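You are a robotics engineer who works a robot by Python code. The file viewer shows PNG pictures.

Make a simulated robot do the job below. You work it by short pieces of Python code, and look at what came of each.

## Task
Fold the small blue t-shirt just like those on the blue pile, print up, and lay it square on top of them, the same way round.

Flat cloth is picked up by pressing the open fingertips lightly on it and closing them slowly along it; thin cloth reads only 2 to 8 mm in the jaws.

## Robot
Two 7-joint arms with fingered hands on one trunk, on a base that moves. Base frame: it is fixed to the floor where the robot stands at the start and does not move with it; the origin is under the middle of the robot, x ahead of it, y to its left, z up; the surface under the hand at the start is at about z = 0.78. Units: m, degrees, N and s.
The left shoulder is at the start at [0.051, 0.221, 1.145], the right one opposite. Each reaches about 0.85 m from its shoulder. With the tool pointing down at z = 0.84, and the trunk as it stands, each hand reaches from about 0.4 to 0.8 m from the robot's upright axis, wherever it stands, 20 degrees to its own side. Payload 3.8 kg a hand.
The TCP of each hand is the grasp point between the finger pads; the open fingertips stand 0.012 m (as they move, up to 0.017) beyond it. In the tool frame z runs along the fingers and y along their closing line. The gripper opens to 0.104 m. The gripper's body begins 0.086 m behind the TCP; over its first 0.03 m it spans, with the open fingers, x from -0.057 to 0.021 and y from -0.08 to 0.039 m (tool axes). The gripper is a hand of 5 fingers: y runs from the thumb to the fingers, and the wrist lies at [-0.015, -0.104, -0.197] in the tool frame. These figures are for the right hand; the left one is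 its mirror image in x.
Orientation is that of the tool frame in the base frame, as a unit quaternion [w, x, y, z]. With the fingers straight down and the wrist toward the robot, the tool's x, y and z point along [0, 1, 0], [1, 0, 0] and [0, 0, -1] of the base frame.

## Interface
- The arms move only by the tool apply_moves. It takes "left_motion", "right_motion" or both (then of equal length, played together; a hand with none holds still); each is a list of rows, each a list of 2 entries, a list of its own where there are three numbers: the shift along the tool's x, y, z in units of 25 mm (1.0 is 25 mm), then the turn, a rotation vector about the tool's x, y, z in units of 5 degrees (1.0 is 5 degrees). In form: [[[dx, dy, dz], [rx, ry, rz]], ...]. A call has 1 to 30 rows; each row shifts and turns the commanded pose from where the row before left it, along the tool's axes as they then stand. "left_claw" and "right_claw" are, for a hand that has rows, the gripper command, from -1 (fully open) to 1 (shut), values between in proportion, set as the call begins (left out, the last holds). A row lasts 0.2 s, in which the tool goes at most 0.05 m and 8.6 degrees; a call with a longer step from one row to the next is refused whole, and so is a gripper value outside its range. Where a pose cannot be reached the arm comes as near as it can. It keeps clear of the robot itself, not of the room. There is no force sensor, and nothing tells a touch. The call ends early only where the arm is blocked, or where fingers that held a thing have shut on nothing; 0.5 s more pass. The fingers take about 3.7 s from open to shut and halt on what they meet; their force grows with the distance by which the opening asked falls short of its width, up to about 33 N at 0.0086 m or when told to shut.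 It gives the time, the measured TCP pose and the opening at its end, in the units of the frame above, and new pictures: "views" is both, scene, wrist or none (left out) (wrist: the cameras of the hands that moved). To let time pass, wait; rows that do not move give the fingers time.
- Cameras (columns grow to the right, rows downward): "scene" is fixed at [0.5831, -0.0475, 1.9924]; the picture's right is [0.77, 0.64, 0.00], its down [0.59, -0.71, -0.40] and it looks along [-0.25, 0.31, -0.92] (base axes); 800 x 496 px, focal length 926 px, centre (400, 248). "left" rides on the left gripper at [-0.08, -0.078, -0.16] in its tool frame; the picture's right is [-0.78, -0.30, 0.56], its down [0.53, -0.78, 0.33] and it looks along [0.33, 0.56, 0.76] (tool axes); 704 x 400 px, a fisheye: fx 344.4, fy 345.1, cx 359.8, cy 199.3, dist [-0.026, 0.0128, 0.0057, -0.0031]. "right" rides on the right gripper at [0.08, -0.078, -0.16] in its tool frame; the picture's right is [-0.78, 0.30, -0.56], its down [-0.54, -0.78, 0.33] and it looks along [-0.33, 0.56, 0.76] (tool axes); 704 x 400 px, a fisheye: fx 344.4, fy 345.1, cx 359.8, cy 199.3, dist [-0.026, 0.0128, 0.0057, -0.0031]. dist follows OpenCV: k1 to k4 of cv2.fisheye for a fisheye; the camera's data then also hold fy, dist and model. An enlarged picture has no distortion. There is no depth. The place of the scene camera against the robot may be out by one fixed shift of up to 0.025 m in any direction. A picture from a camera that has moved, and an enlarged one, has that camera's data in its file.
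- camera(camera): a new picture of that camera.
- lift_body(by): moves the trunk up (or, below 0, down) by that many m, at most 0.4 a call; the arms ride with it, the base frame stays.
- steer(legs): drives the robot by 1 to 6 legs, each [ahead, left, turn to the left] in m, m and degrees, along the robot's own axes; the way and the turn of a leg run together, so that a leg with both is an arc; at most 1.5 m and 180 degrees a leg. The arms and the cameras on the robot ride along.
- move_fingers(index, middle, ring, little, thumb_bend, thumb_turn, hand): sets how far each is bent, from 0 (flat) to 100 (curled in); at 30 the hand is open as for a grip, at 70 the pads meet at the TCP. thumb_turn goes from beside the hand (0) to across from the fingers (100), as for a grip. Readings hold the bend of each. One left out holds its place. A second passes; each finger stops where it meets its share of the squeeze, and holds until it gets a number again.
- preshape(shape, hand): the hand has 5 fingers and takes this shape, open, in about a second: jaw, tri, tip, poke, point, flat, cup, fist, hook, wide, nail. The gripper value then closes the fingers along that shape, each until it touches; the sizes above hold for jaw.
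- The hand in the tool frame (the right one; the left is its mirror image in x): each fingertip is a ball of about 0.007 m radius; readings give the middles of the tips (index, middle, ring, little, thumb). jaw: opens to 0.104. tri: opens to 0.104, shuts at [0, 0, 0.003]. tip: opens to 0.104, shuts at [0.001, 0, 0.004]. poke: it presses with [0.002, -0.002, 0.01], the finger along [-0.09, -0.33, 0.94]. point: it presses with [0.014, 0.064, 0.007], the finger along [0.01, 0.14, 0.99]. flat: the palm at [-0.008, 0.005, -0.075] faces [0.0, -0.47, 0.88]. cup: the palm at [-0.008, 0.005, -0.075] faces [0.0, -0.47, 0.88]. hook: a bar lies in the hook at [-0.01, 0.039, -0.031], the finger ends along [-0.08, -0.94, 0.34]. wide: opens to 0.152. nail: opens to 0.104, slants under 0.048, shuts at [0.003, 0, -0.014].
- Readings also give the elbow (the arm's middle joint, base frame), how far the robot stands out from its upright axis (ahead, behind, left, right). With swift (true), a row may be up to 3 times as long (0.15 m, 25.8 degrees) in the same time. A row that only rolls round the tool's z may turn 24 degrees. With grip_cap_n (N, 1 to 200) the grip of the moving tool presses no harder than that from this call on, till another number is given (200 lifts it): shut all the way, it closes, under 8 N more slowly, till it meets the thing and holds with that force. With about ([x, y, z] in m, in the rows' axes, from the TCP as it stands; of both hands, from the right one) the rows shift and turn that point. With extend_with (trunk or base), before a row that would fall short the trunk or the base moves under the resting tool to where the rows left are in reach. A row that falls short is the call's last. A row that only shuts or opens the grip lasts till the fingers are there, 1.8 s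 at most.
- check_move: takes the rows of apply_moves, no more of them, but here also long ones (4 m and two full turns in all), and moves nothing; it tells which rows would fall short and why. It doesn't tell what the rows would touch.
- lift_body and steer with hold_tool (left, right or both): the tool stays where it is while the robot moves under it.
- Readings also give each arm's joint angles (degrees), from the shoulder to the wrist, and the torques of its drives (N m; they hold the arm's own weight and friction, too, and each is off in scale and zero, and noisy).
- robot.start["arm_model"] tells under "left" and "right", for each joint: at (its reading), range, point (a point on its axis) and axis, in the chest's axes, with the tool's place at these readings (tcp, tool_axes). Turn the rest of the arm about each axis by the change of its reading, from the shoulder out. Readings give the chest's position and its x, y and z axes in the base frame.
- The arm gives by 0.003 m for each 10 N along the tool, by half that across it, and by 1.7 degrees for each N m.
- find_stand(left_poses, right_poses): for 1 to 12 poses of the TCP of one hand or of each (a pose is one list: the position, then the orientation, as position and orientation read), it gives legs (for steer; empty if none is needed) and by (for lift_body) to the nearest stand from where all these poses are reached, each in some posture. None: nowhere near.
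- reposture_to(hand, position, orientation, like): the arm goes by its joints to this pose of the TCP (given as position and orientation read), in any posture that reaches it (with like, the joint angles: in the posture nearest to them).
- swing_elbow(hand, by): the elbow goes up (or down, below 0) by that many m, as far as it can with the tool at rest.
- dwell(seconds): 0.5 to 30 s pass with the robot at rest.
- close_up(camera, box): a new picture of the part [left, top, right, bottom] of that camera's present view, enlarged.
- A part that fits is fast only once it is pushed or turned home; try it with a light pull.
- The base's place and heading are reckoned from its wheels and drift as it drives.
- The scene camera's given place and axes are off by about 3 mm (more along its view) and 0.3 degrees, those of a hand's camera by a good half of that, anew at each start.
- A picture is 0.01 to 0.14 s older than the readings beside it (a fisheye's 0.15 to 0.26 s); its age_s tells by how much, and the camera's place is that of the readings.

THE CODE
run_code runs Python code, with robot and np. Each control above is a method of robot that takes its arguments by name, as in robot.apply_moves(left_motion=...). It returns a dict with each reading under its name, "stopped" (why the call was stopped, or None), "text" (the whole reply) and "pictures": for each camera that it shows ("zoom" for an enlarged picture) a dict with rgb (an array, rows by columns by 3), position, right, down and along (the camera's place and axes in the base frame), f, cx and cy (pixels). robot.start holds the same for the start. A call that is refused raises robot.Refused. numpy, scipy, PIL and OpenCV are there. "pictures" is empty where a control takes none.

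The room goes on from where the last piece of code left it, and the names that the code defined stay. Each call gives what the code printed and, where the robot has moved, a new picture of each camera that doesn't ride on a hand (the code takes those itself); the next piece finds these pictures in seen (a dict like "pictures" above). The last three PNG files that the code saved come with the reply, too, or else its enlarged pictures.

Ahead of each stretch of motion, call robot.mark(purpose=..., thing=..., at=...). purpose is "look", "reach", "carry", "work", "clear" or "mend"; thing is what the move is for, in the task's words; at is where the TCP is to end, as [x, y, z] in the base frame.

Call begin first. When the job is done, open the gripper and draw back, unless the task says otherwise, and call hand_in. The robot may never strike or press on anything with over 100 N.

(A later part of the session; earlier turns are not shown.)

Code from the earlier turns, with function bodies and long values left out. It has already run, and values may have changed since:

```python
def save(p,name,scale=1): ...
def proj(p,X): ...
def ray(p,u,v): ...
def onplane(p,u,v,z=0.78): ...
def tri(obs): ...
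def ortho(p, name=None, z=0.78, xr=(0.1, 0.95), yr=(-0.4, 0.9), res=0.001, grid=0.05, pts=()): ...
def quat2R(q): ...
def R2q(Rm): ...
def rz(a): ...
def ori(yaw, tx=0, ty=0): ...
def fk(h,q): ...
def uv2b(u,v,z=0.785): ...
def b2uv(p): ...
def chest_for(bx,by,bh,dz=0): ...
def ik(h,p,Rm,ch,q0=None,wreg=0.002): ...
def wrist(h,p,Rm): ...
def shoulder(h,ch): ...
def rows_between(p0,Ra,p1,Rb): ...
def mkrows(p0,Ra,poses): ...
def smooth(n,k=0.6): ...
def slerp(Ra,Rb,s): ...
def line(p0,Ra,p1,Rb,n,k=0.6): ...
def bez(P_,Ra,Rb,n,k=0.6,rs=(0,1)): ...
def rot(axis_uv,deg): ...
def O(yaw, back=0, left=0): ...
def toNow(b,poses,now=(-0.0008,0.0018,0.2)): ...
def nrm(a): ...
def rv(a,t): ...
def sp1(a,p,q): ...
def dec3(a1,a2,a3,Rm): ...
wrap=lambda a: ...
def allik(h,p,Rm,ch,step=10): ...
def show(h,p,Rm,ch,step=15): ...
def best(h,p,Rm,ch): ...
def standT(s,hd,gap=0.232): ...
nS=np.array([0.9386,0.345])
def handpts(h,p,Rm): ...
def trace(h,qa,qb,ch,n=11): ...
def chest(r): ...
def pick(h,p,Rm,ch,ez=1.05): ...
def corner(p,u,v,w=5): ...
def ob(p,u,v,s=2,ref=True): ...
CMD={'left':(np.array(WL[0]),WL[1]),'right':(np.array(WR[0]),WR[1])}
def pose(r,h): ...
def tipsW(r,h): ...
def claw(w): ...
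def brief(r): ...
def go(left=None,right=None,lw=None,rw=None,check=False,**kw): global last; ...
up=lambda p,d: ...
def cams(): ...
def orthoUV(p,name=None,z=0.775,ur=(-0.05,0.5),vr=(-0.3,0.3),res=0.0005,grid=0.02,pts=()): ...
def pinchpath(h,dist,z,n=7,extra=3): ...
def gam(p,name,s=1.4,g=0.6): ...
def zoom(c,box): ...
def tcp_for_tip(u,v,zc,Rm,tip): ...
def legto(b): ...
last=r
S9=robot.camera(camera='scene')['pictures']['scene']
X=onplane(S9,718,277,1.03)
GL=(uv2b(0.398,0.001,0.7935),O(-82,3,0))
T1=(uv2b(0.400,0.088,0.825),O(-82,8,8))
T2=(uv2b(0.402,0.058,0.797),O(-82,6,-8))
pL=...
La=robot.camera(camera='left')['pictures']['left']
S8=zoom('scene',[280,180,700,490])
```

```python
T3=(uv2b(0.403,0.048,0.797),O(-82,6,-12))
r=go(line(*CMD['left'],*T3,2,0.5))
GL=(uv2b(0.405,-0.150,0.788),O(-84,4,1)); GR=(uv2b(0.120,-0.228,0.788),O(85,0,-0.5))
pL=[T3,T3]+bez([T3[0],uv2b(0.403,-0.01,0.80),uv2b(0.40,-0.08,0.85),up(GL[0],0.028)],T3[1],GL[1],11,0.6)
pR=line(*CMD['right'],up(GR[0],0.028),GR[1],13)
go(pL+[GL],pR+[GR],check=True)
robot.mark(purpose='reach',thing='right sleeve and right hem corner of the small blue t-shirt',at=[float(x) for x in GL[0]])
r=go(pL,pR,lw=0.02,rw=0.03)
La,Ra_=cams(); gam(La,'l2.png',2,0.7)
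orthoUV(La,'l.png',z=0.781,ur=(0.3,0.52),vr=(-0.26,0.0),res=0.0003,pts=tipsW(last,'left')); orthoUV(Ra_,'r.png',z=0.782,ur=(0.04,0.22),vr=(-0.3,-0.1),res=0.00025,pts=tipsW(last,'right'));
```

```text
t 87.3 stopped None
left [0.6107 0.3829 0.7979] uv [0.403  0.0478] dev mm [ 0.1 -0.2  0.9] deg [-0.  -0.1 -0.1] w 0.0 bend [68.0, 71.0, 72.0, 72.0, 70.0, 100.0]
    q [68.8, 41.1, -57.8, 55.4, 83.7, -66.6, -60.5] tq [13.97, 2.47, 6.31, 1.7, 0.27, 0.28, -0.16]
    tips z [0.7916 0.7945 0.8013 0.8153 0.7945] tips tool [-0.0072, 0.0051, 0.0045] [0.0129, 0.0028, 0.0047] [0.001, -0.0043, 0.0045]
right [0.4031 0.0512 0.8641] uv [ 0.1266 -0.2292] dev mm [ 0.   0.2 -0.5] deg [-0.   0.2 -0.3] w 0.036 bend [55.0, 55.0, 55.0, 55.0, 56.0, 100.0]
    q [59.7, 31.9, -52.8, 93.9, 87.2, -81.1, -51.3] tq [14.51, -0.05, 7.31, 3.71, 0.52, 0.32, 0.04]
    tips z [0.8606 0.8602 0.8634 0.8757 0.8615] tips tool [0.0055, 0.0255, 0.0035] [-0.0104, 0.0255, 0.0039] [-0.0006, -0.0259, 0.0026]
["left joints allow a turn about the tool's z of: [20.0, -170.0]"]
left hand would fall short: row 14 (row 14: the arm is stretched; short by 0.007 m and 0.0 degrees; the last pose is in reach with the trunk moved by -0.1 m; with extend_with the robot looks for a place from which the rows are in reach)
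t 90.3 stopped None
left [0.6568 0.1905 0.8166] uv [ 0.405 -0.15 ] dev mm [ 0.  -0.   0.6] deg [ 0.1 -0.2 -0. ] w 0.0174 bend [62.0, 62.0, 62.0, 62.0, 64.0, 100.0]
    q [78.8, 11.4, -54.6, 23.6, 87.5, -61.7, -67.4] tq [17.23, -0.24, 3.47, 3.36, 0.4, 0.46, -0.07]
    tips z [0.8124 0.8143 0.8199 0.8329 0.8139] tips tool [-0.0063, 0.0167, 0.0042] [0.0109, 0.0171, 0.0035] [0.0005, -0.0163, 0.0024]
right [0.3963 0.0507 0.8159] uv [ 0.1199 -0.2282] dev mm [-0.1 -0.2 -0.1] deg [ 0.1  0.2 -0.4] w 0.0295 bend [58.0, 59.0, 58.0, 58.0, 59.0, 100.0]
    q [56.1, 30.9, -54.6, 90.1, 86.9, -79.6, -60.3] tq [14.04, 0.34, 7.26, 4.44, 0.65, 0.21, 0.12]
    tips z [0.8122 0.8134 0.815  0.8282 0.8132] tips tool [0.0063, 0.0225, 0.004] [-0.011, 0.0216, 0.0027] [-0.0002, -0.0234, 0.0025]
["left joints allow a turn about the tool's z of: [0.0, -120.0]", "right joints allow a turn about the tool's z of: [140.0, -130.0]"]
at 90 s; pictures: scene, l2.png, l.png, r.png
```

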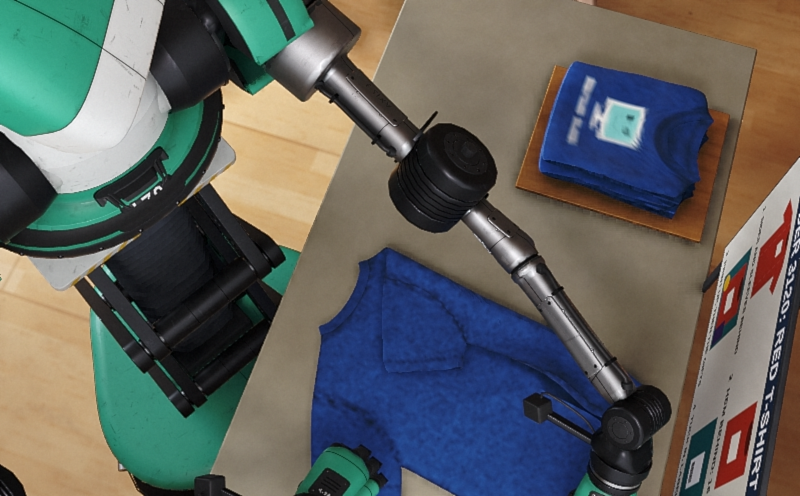

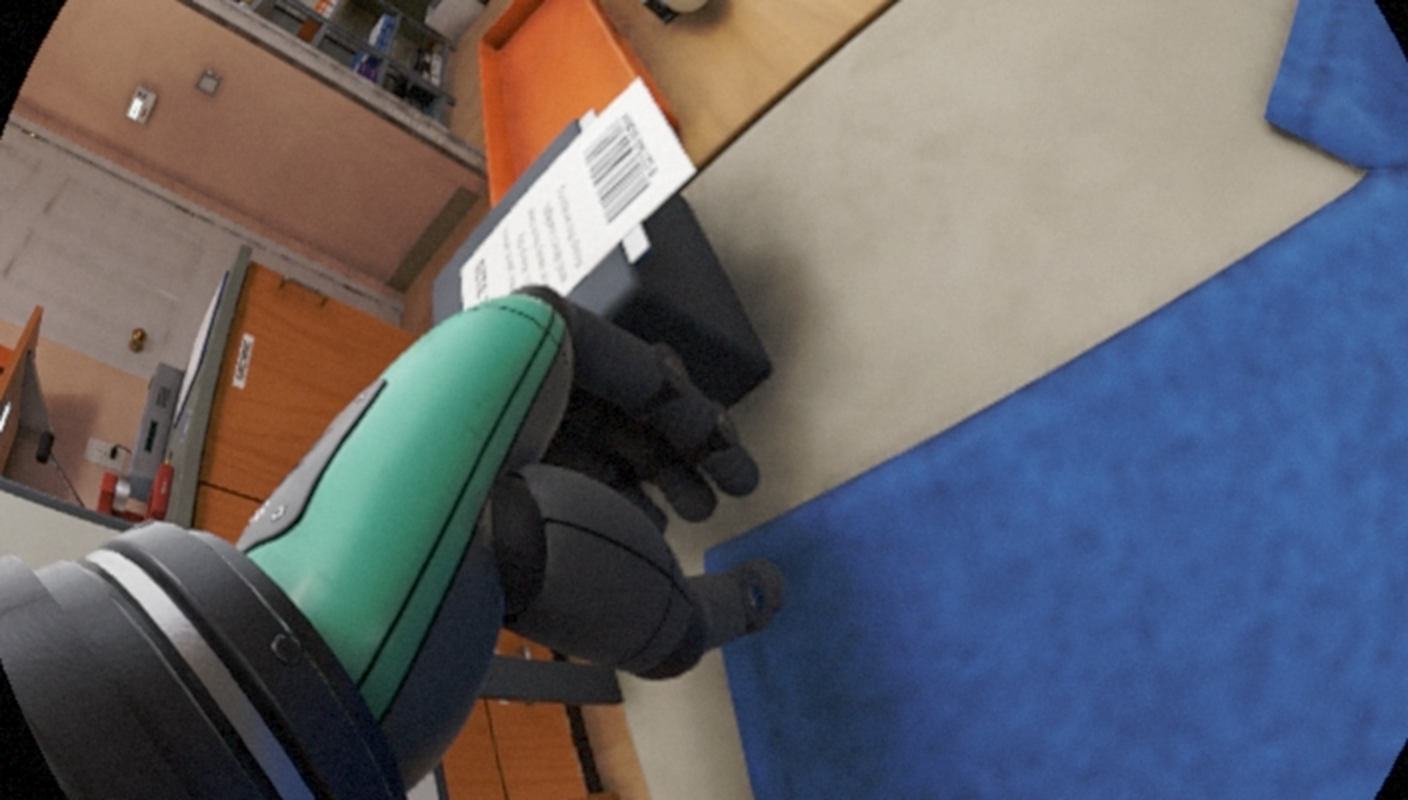

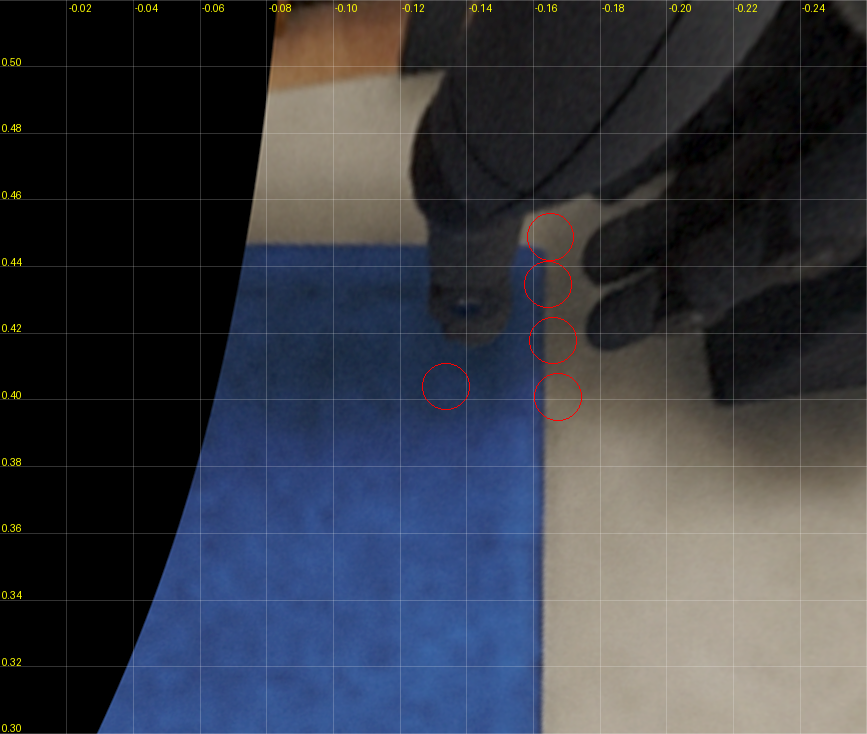

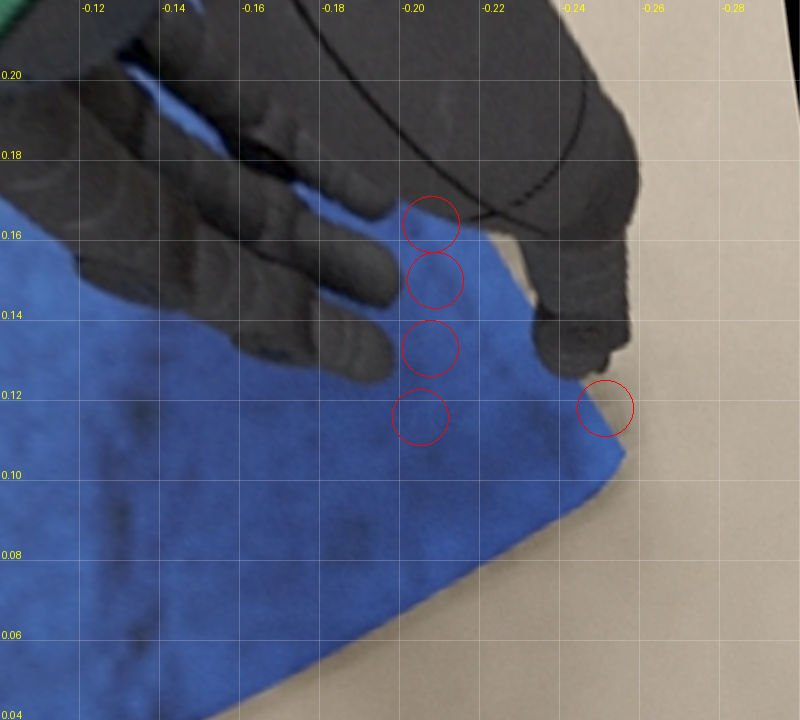

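```python
GL=(uv2b(0.402,-0.152,0.788),O(-72,4,1.5)); GR=(uv2b(0.118,-0.225,0.7875),O(85,0,-0.5))
pL=bez([CMD['left'][0],up(GL[0],0.02),GL[0]],CMD['left'][1],GL[1],5,0.8,rs=(0,0.7)); pR=bez([CMD['right'][0],up(GR[0],0.02),GR[0]],CMD['right'][1],GR[1],5,0.8)
go(pL,pR,check=True)
r=go(pL,pR)
gam(zoom('left',[310,190,470,330]),'l.png'); gam(zoom('right',[250,190,410,350]),'r.png')
```

```text
every row is in reach
t 91.8 stopped None
left [0.6538 0.1871 0.7926] uv [ 0.4013 -0.1527] dev mm [-0.5 -0.8  4.6] deg [ 0.3 -0.3 -0.3] w 0.0192 bend [62.0, 62.0, 62.0, 62.0, 63.0, 100.0]
    q [71.9, 17.6, -57.0, 39.0, 81.1, -52.3, -47.3] tq [11.7, 0.18, 3.37, 2.01, -0.03, 0.28, -0.12]
    tips z [0.7888 0.7906 0.7961 0.809  0.789 ] tips tool [-0.0063, 0.0167, 0.0042] [0.0109, 0.0171, 0.0035] [0.0004, -0.0175, 0.0029]
right [0.3933 0.0536 0.7913] uv [ 0.1176 -0.2247] dev mm [-0.5  0.2  3.8] deg [-0.1 -0.1 -0.4] w 0.0298 bend [59.0, 59.0, 58.0, 58.0, 59.0, 100.0]
    q [54.1, 30.2, -55.5, 88.5, 85.3, -77.4, -62.2] tq [10.88, 1.0, 4.56, 3.13, -0.02, 0.14, -0.04]
    tips z [0.7874 0.7887 0.7904 0.8037 0.7887] tips tool [0.0063, 0.0225, 0.004] [-0.011, 0.0216, 0.0027] [-0.0002, -0.0234, 0.0025]
["left joints allow a turn about the tool's z of: [10.0, -110.0]", "right joints allow a turn about the tool's z of: [150.0, -130.0]"]
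at 92 s; pictures: scene, l.png, r.png
```

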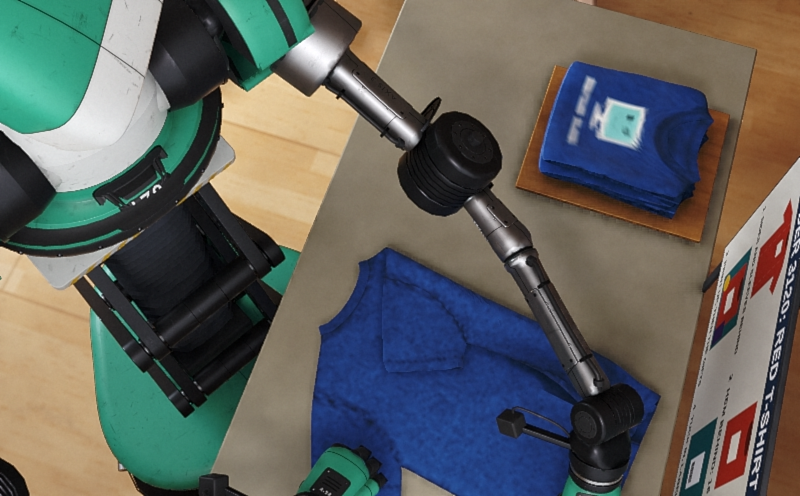

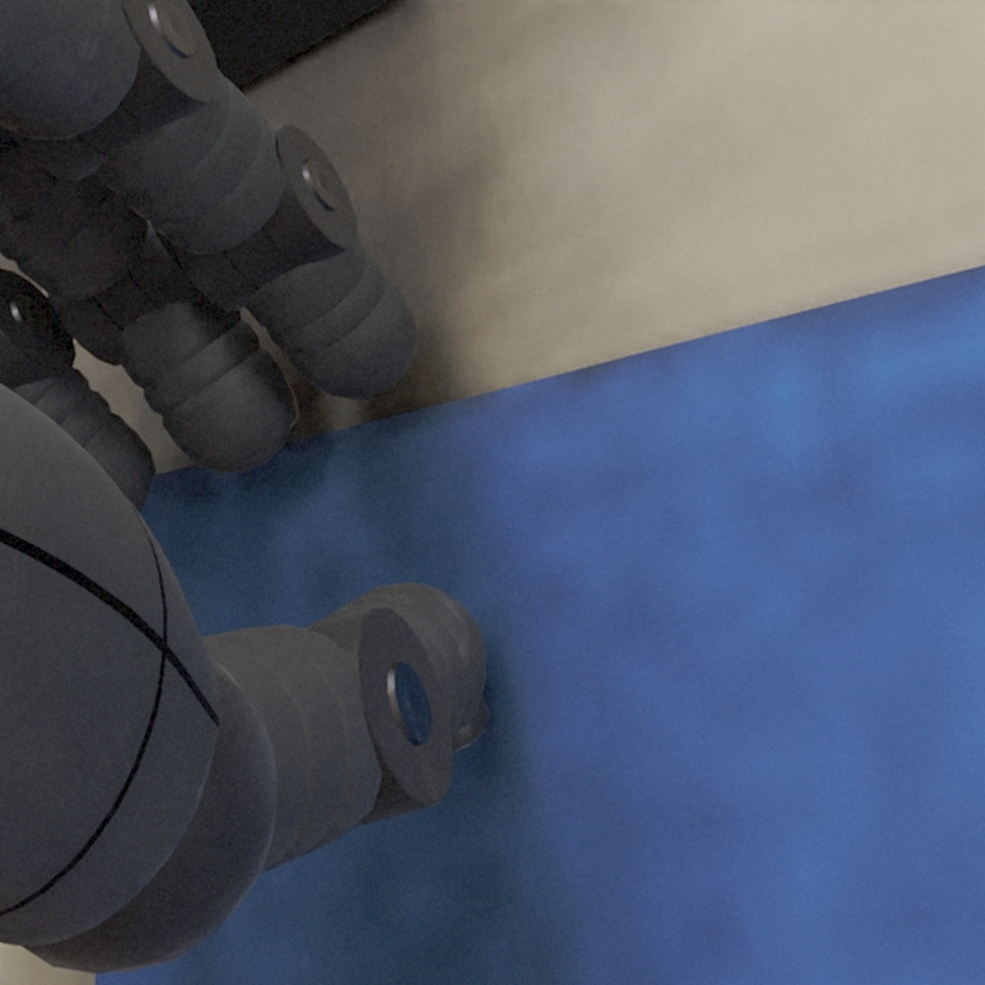

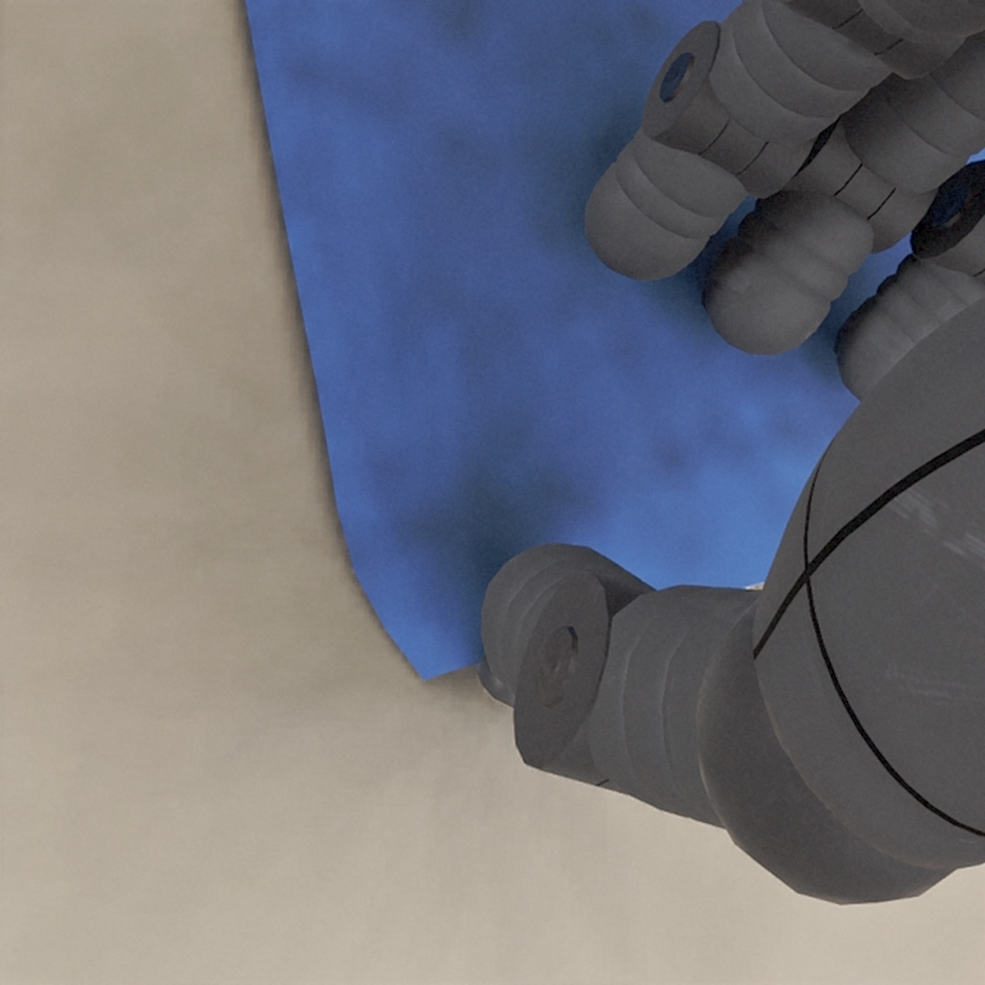

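```python
r=go(pinchpath('left',-0.003,0.7888,4,4),pinchpath('right',0.014,0.7878,5,3),lw=0,rw=0)
gam(zoom('left',[310,190,470,330]),'l.png'); gam(zoom('right',[250,190,410,350]),'r.png')
S8=zoom('scene',[280,180,700,490]); orthoUV(S8,'s.png',z=0.783,vr=(-0.2,0.25),res=0.0005);
```

```text
t 93.9 stopped None
left [0.6529 0.1891 0.7914] uv [ 0.4009 -0.1505] dev mm [ 0.1 -1.4  2.6] deg [ 0.2 -0.3 -0.3] w 0.0 bend [70.0, 71.0, 71.0, 72.0, 70.0, 100.0]
    q [71.4, 18.4, -56.9, 40.2, 81.1, -52.2, -47.0] tq [13.29, 1.01, 4.2, 2.26, 0.06, 0.37, -0.19]
    tips z [0.7873 0.7885 0.7924 0.8064 0.7896] tips tool [-0.0071, 0.0024, 0.0038] [0.0108, 0.0012, 0.0037] [0.0013, 0.0018, 0.002]
right [0.3918 0.0672 0.7913] uv [ 0.1192 -0.2111] dev mm [-0.  -0.   3.5] deg [ 0.1 -0.1 -0.6] w 0.0 bend [70.0, 71.0, 72.0, 72.0, 70.0, 100.0]
    q [54.1, 28.9, -56.1, 88.9, 84.3, -76.8, -60.7] tq [10.95, -0.14, 4.82, 2.84, 0.22, 0.04, -0.04]
    tips z [0.787  0.7872 0.7905 0.8048 0.7883] tips tool [0.0065, 0.0024, 0.0043] [-0.0093, 0.0029, 0.0041] [-0.0001, -0.0044, 0.003]
["left joints allow a turn about the tool's z of: [10.0, -110.0]", "right joints allow a turn about the tool's z of: [160.0, -130.0]"]
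at 94 s; pictures: scene, l.png, r.png, s.png
```

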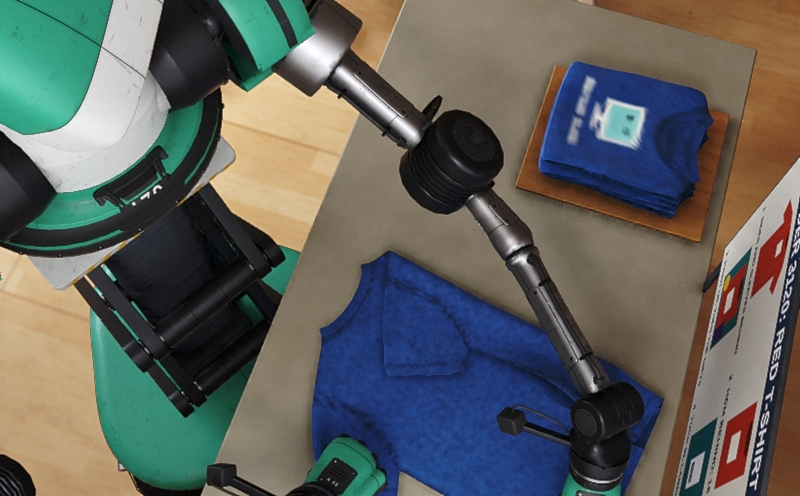

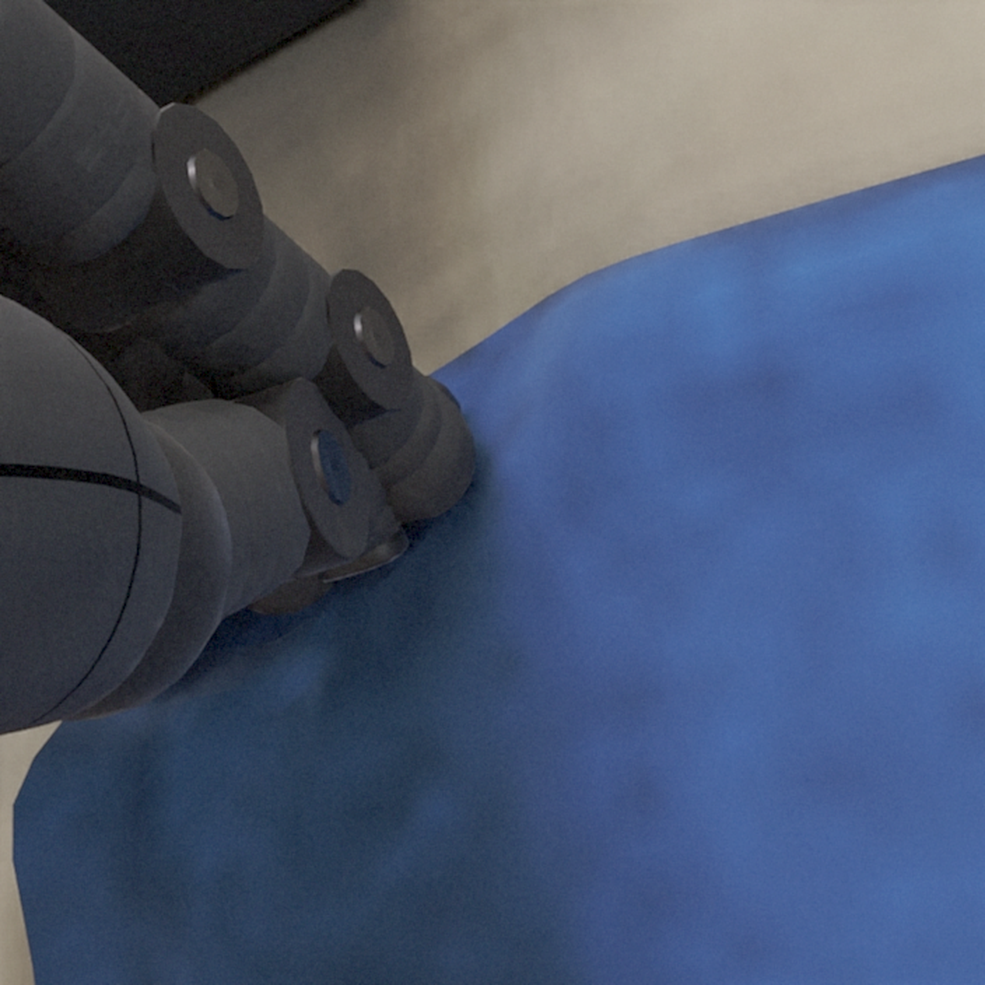

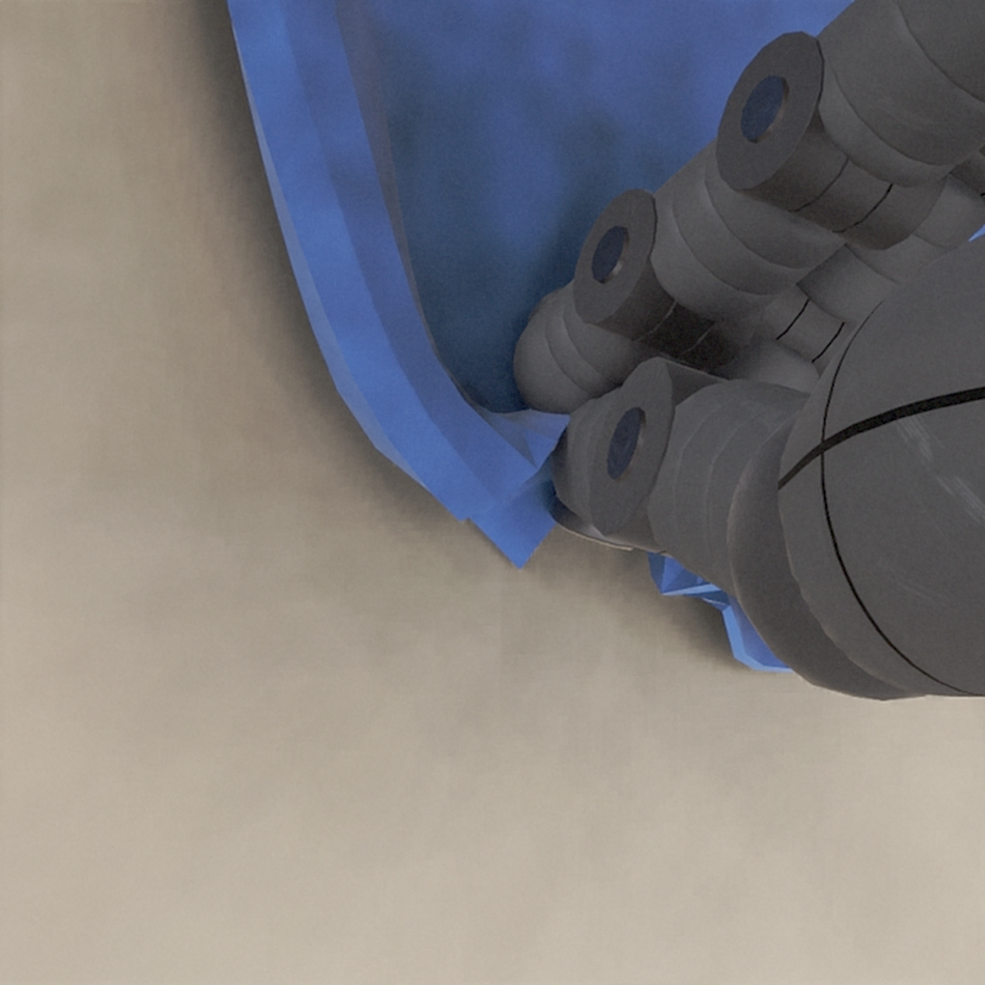

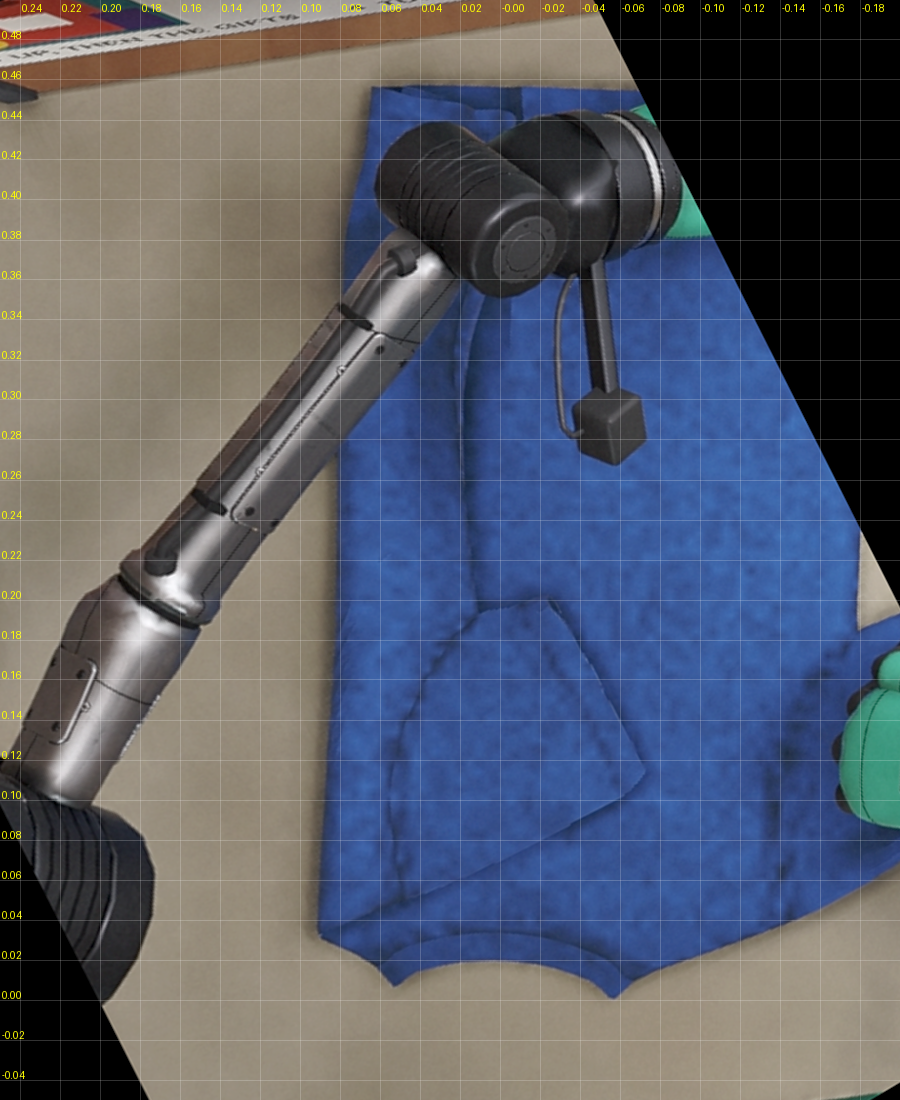

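```python
GL=(uv2b(0.413,-0.160,0.7885),O(-12,0.5,-2))
p0=CMD['left'][0]
pL=bez([p0,uv2b(0.402,-0.148,0.82),up(GL[0],0.022)],CMD['left'][1],GL[1],10,0.4,rs=(0.1,1))
go(pL+[GL],check=True)
for p,Rm in pL[3::2]:
    H=handpts('left',p,Rm); print((0.775-H[:,:2]@nS).round(3))
robot.mark(purpose='mend',thing='right hem corner of the small blue t-shirt',at=[float(x) for x in GL[0]])
r=go(pL,lw=0.036)
La=robot.camera(camera='left')['pictures']['left']; gam(La,'l2.png',2,0.7)
orthoUV(La,'l.png',z=0.781,ur=(0.3,0.52),vr=(-0.26,0.0),res=0.0003,pts=tipsW(last,'left'));
```

```text
every row is in reach
[0.066 0.127 0.014 0.082 0.031 0.23  0.224 0.145]
[0.05  0.139 0.007 0.059 0.029 0.226 0.229 0.166]
[0.037 0.145 0.004 0.038 0.028 0.211 0.221 0.177]
[0.029 0.147 0.006 0.025 0.031 0.195 0.209 0.182]
t 96.7 stopped None
left [0.667 0.182 0.811] uv [ 0.4131 -0.1606] dev mm [ 0.2 -0.6  0.5] deg [-0.  -0.2 -0.1] w 0.0347 bend [56.0, 56.0, 56.0, 56.0, 57.0, 100.0]
    q [75.5, 16.3, -70.6, 52.1, 36.5, -60.6, 49.1] tq [16.54, -0.06, 6.01, 2.48, -0.66, 0.41, -0.15]
    tips z [0.8076 0.8073 0.8125 0.8247 0.8073] tips tool [-0.0056, 0.0253, 0.0033] [0.0119, 0.0252, 0.0042] [-0.0002, -0.0262, 0.0036]
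right [0.3918 0.0674 0.7912] uv [ 0.1192 -0.2109] dev mm [-0.   0.2  3.4] deg [ 0.1 -0.1 -0.4] w 0.0 bend [70.0, 71.0, 72.0, 72.0, 70.0, 100.0]
    q [54.1, 28.9, -56.1, 88.9, 84.4, -76.8, -60.8] tq [11.61, -0.07, 4.51, 3.01, 0.0, 0.11, -0.02]
    tips z [0.7869 0.7871 0.7904 0.8047 0.7882] tips tool [0.0065, 0.0024, 0.0043] [-0.0093, 0.0029, 0.0041] [-0.0001, -0.0044, 0.003]
["left joints allow a turn about the tool's z of: [50.0, -40.0]"]
at 97 s; pictures: scene, l2.png, l.png
```

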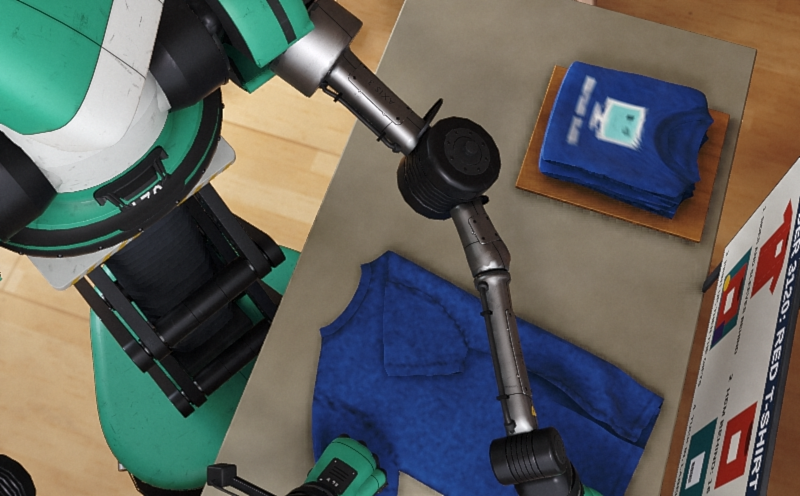

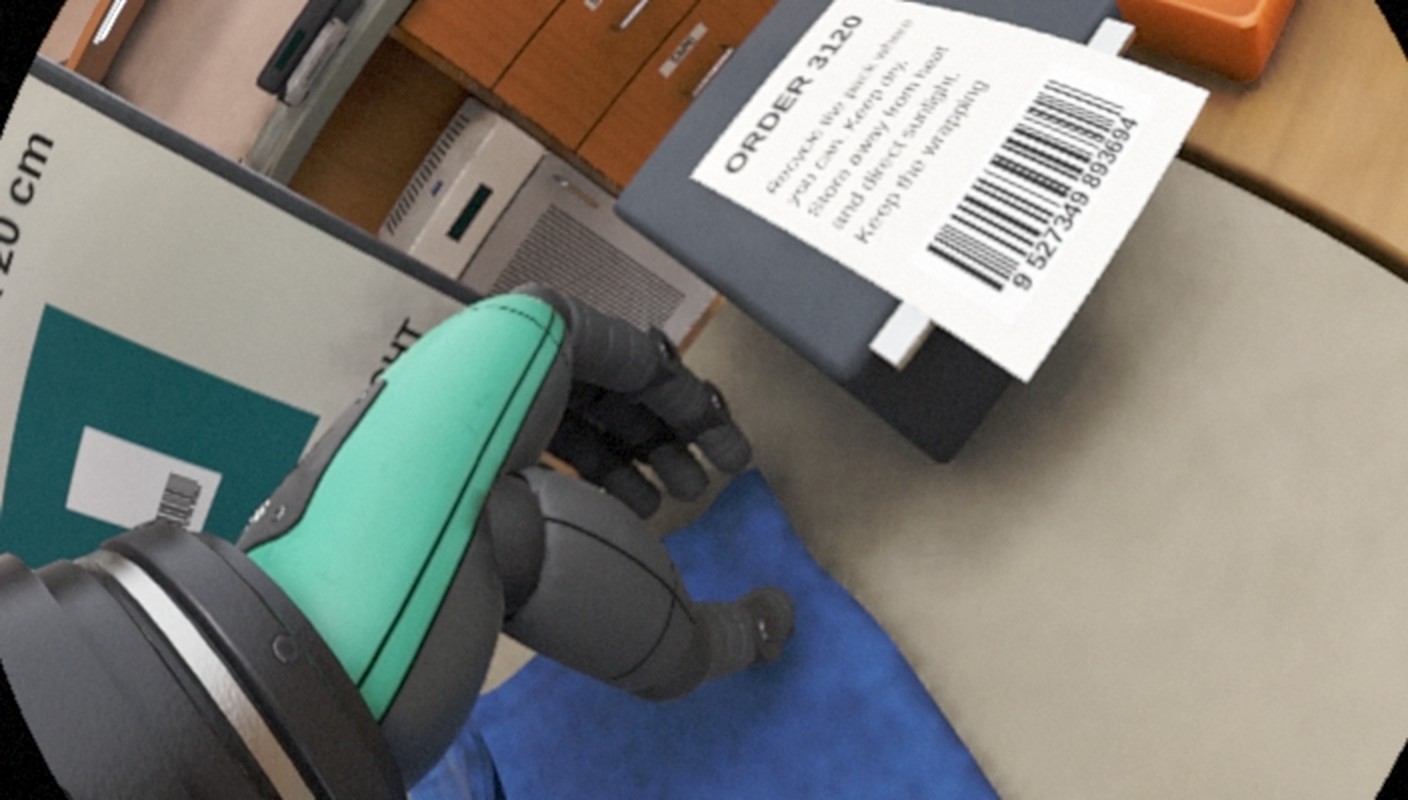

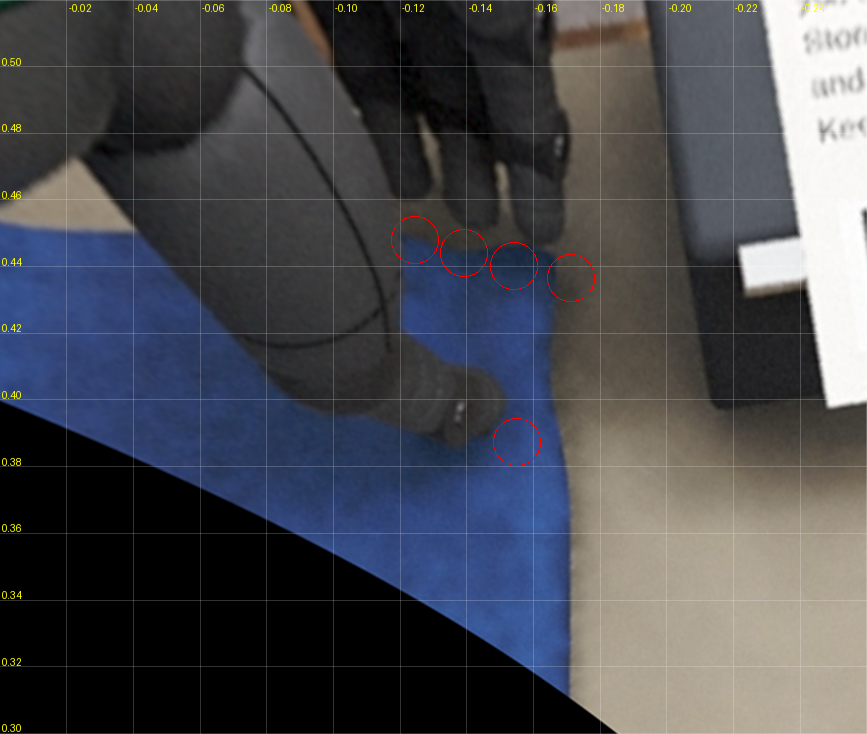

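```python
GL=(uv2b(0.408,-0.1565,0.7885),O(-4,0.5,-1.5))
r=go(bez([CMD['left'][0],up(GL[0],0.016),GL[0]],CMD['left'][1],GL[1],4,0.8,rs=(0,0.7)))
gam(zoom('left',[310,190,470,330]),'l0.png')
r=go(pinchpath('left',-0.008,0.7885,6,3),lw=0)
gam(zoom('left',[290,190,490,370]),'l.png')
```

```text
t 97.8 stopped None
left [0.6612 0.1843 0.7931] uv [ 0.4079 -0.1571] dev mm [ 0.1 -0.6  4.6] deg [ 0.1 -0.4 -0.1] w 0.0353 bend [56.0, 56.0, 56.0, 56.0, 57.0, 100.0]
    q [73.9, 14.5, -71.1, 50.9, 31.4, -63.1, 59.0] tq [11.55, -0.88, 4.27, 0.85, -0.18, 0.09, -0.18]
    tips z [0.79   0.7896 0.7946 0.8067 0.7891] tips tool [-0.0056, 0.0253, 0.0033] [0.0119, 0.0252, 0.0042] [-0.0002, -0.0262, 0.0036]
right [0.3916 0.0673 0.7913] uv [ 0.119  -0.2109] dev mm [-0.2  0.1  3.5] deg [ 0.1 -0.2 -0.6] w 0.0 bend [70.0, 71.0, 72.0, 72.0, 70.0, 100.0]
    q [54.0, 28.9, -56.1, 88.8, 84.3, -76.7, -60.8] tq [11.08, -0.17, 4.68, 2.71, 0.23, 0.01, 0.03]
    tips z [0.787  0.7873 0.7906 0.8049 0.7883] tips tool [0.0065, 0.0024, 0.0043] [-0.0093, 0.0029, 0.0041] [-0.0001, -0.0044, 0.003]
["left joints allow a turn about the tool's z of: [60.0, -30.0]"]
t 100.1 stopped None
left [0.6535 0.1835 0.7936] uv [ 0.4002 -0.1561] dev mm [ 0.3 -0.1  5.1] deg [ 0.3 -0.4 -0.1] w 0.0 bend [68.0, 70.0, 72.0, 72.0, 70.0, 100.0]
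    q [73.2, 15.9, -71.1, 54.4, 30.7, -64.6, 60.3] tq [11.0, -0.2, 4.24, 1.32, -0.26, 0.33, -0.11]
    tips z [0.7892 0.7901 0.7946 0.8068 0.7894] tips tool [-0.0062, 0.0034, 0.0043] [0.0104, 0.0047, 0.0039] [-0.0004, -0.0096, 0.0041]
right [0.3915 0.0675 0.7913] uv [ 0.119  -0.2107] dev mm [-0.3  0.3  3.5] deg [ 0.1 -0.2 -0.4] w 0.0 bend [70.0, 71.0, 72.0, 72.0, 70.0, 100.0]
    q [54.0, 28.9, -56.1, 88.8, 84.3, -76.7, -60.8] tq [11.43, -0.03, 4.71, 3.39, 0.36, -0.04, 0.03]
    tips z [0.787  0.7873 0.7906 0.8049 0.7883] tips tool [0.0065, 0.0024, 0.0043] [-0.0093, 0.0029, 0.0041] [-0.0001, -0.0044, 0.003]
["left joints allow a turn about the tool's z of: [70.0, -30.0]"]
at 100 s; pictures: scene, l0.png, l.png
```

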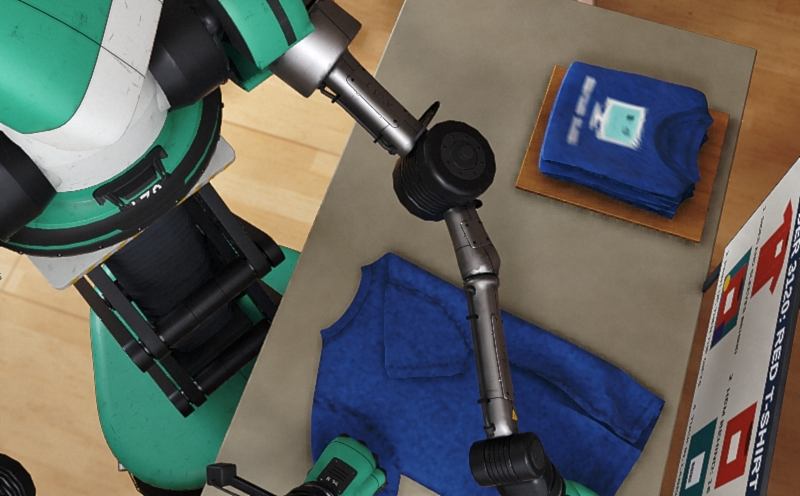

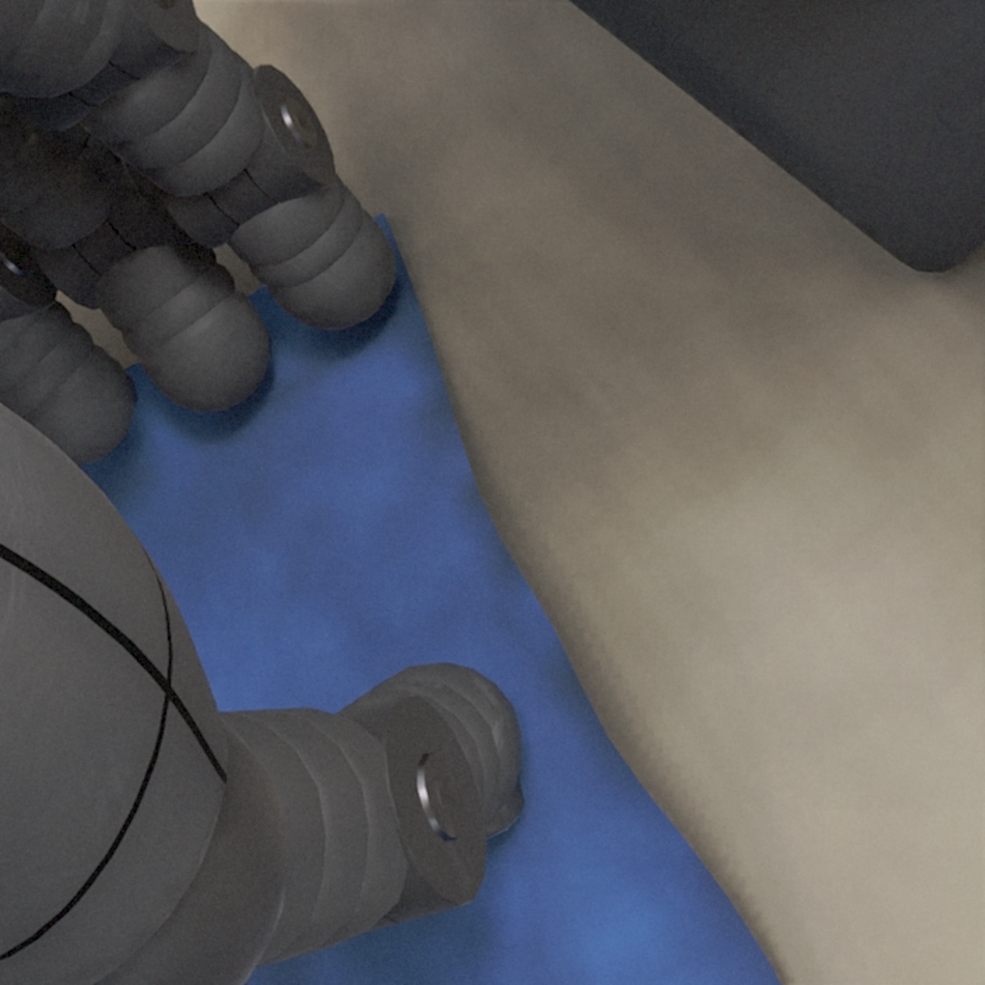

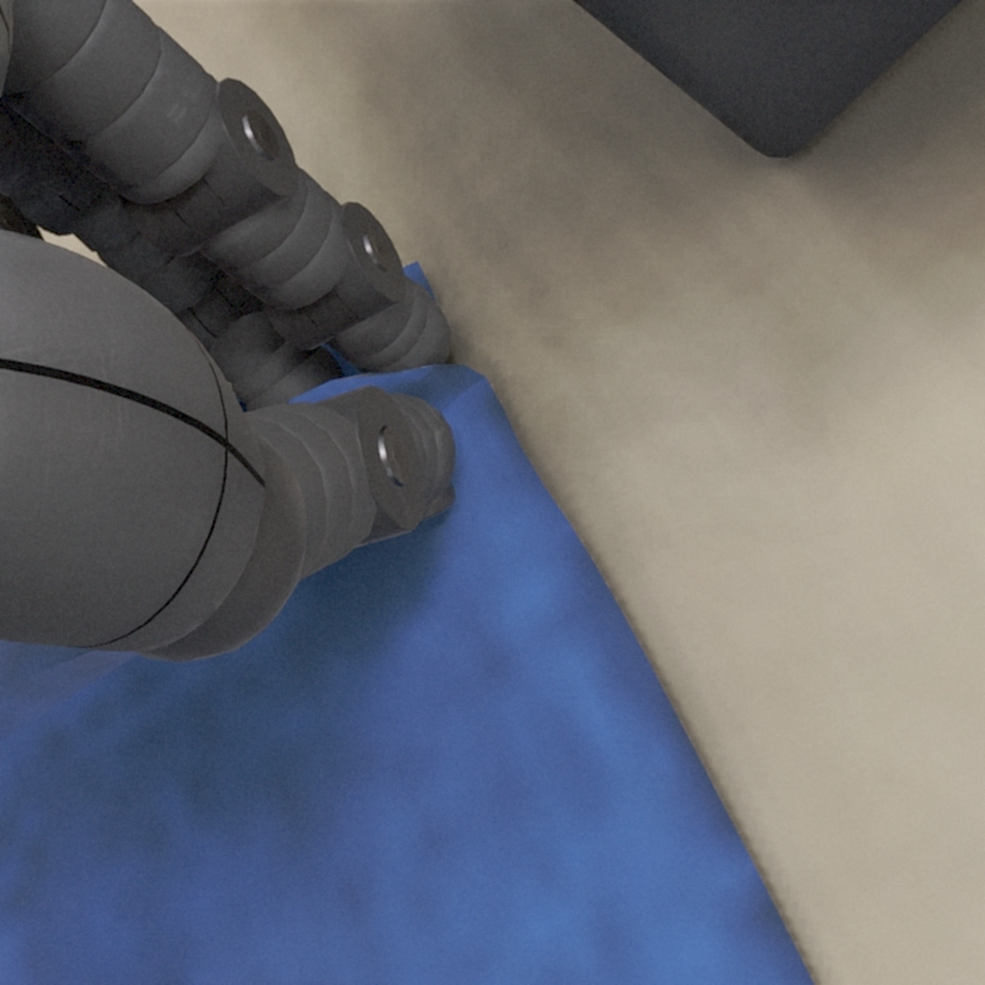

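```python
S8=zoom('scene',[280,180,700,490]); orthoUV(S8,'s.png',z=0.783,vr=(-0.2,0.25),res=0.0005); gam(zoom('scene',[540,340,690,480]),'s2.png',1.6,0.55)
```

```text
at 100 s; pictures: s.png, s2.png
```

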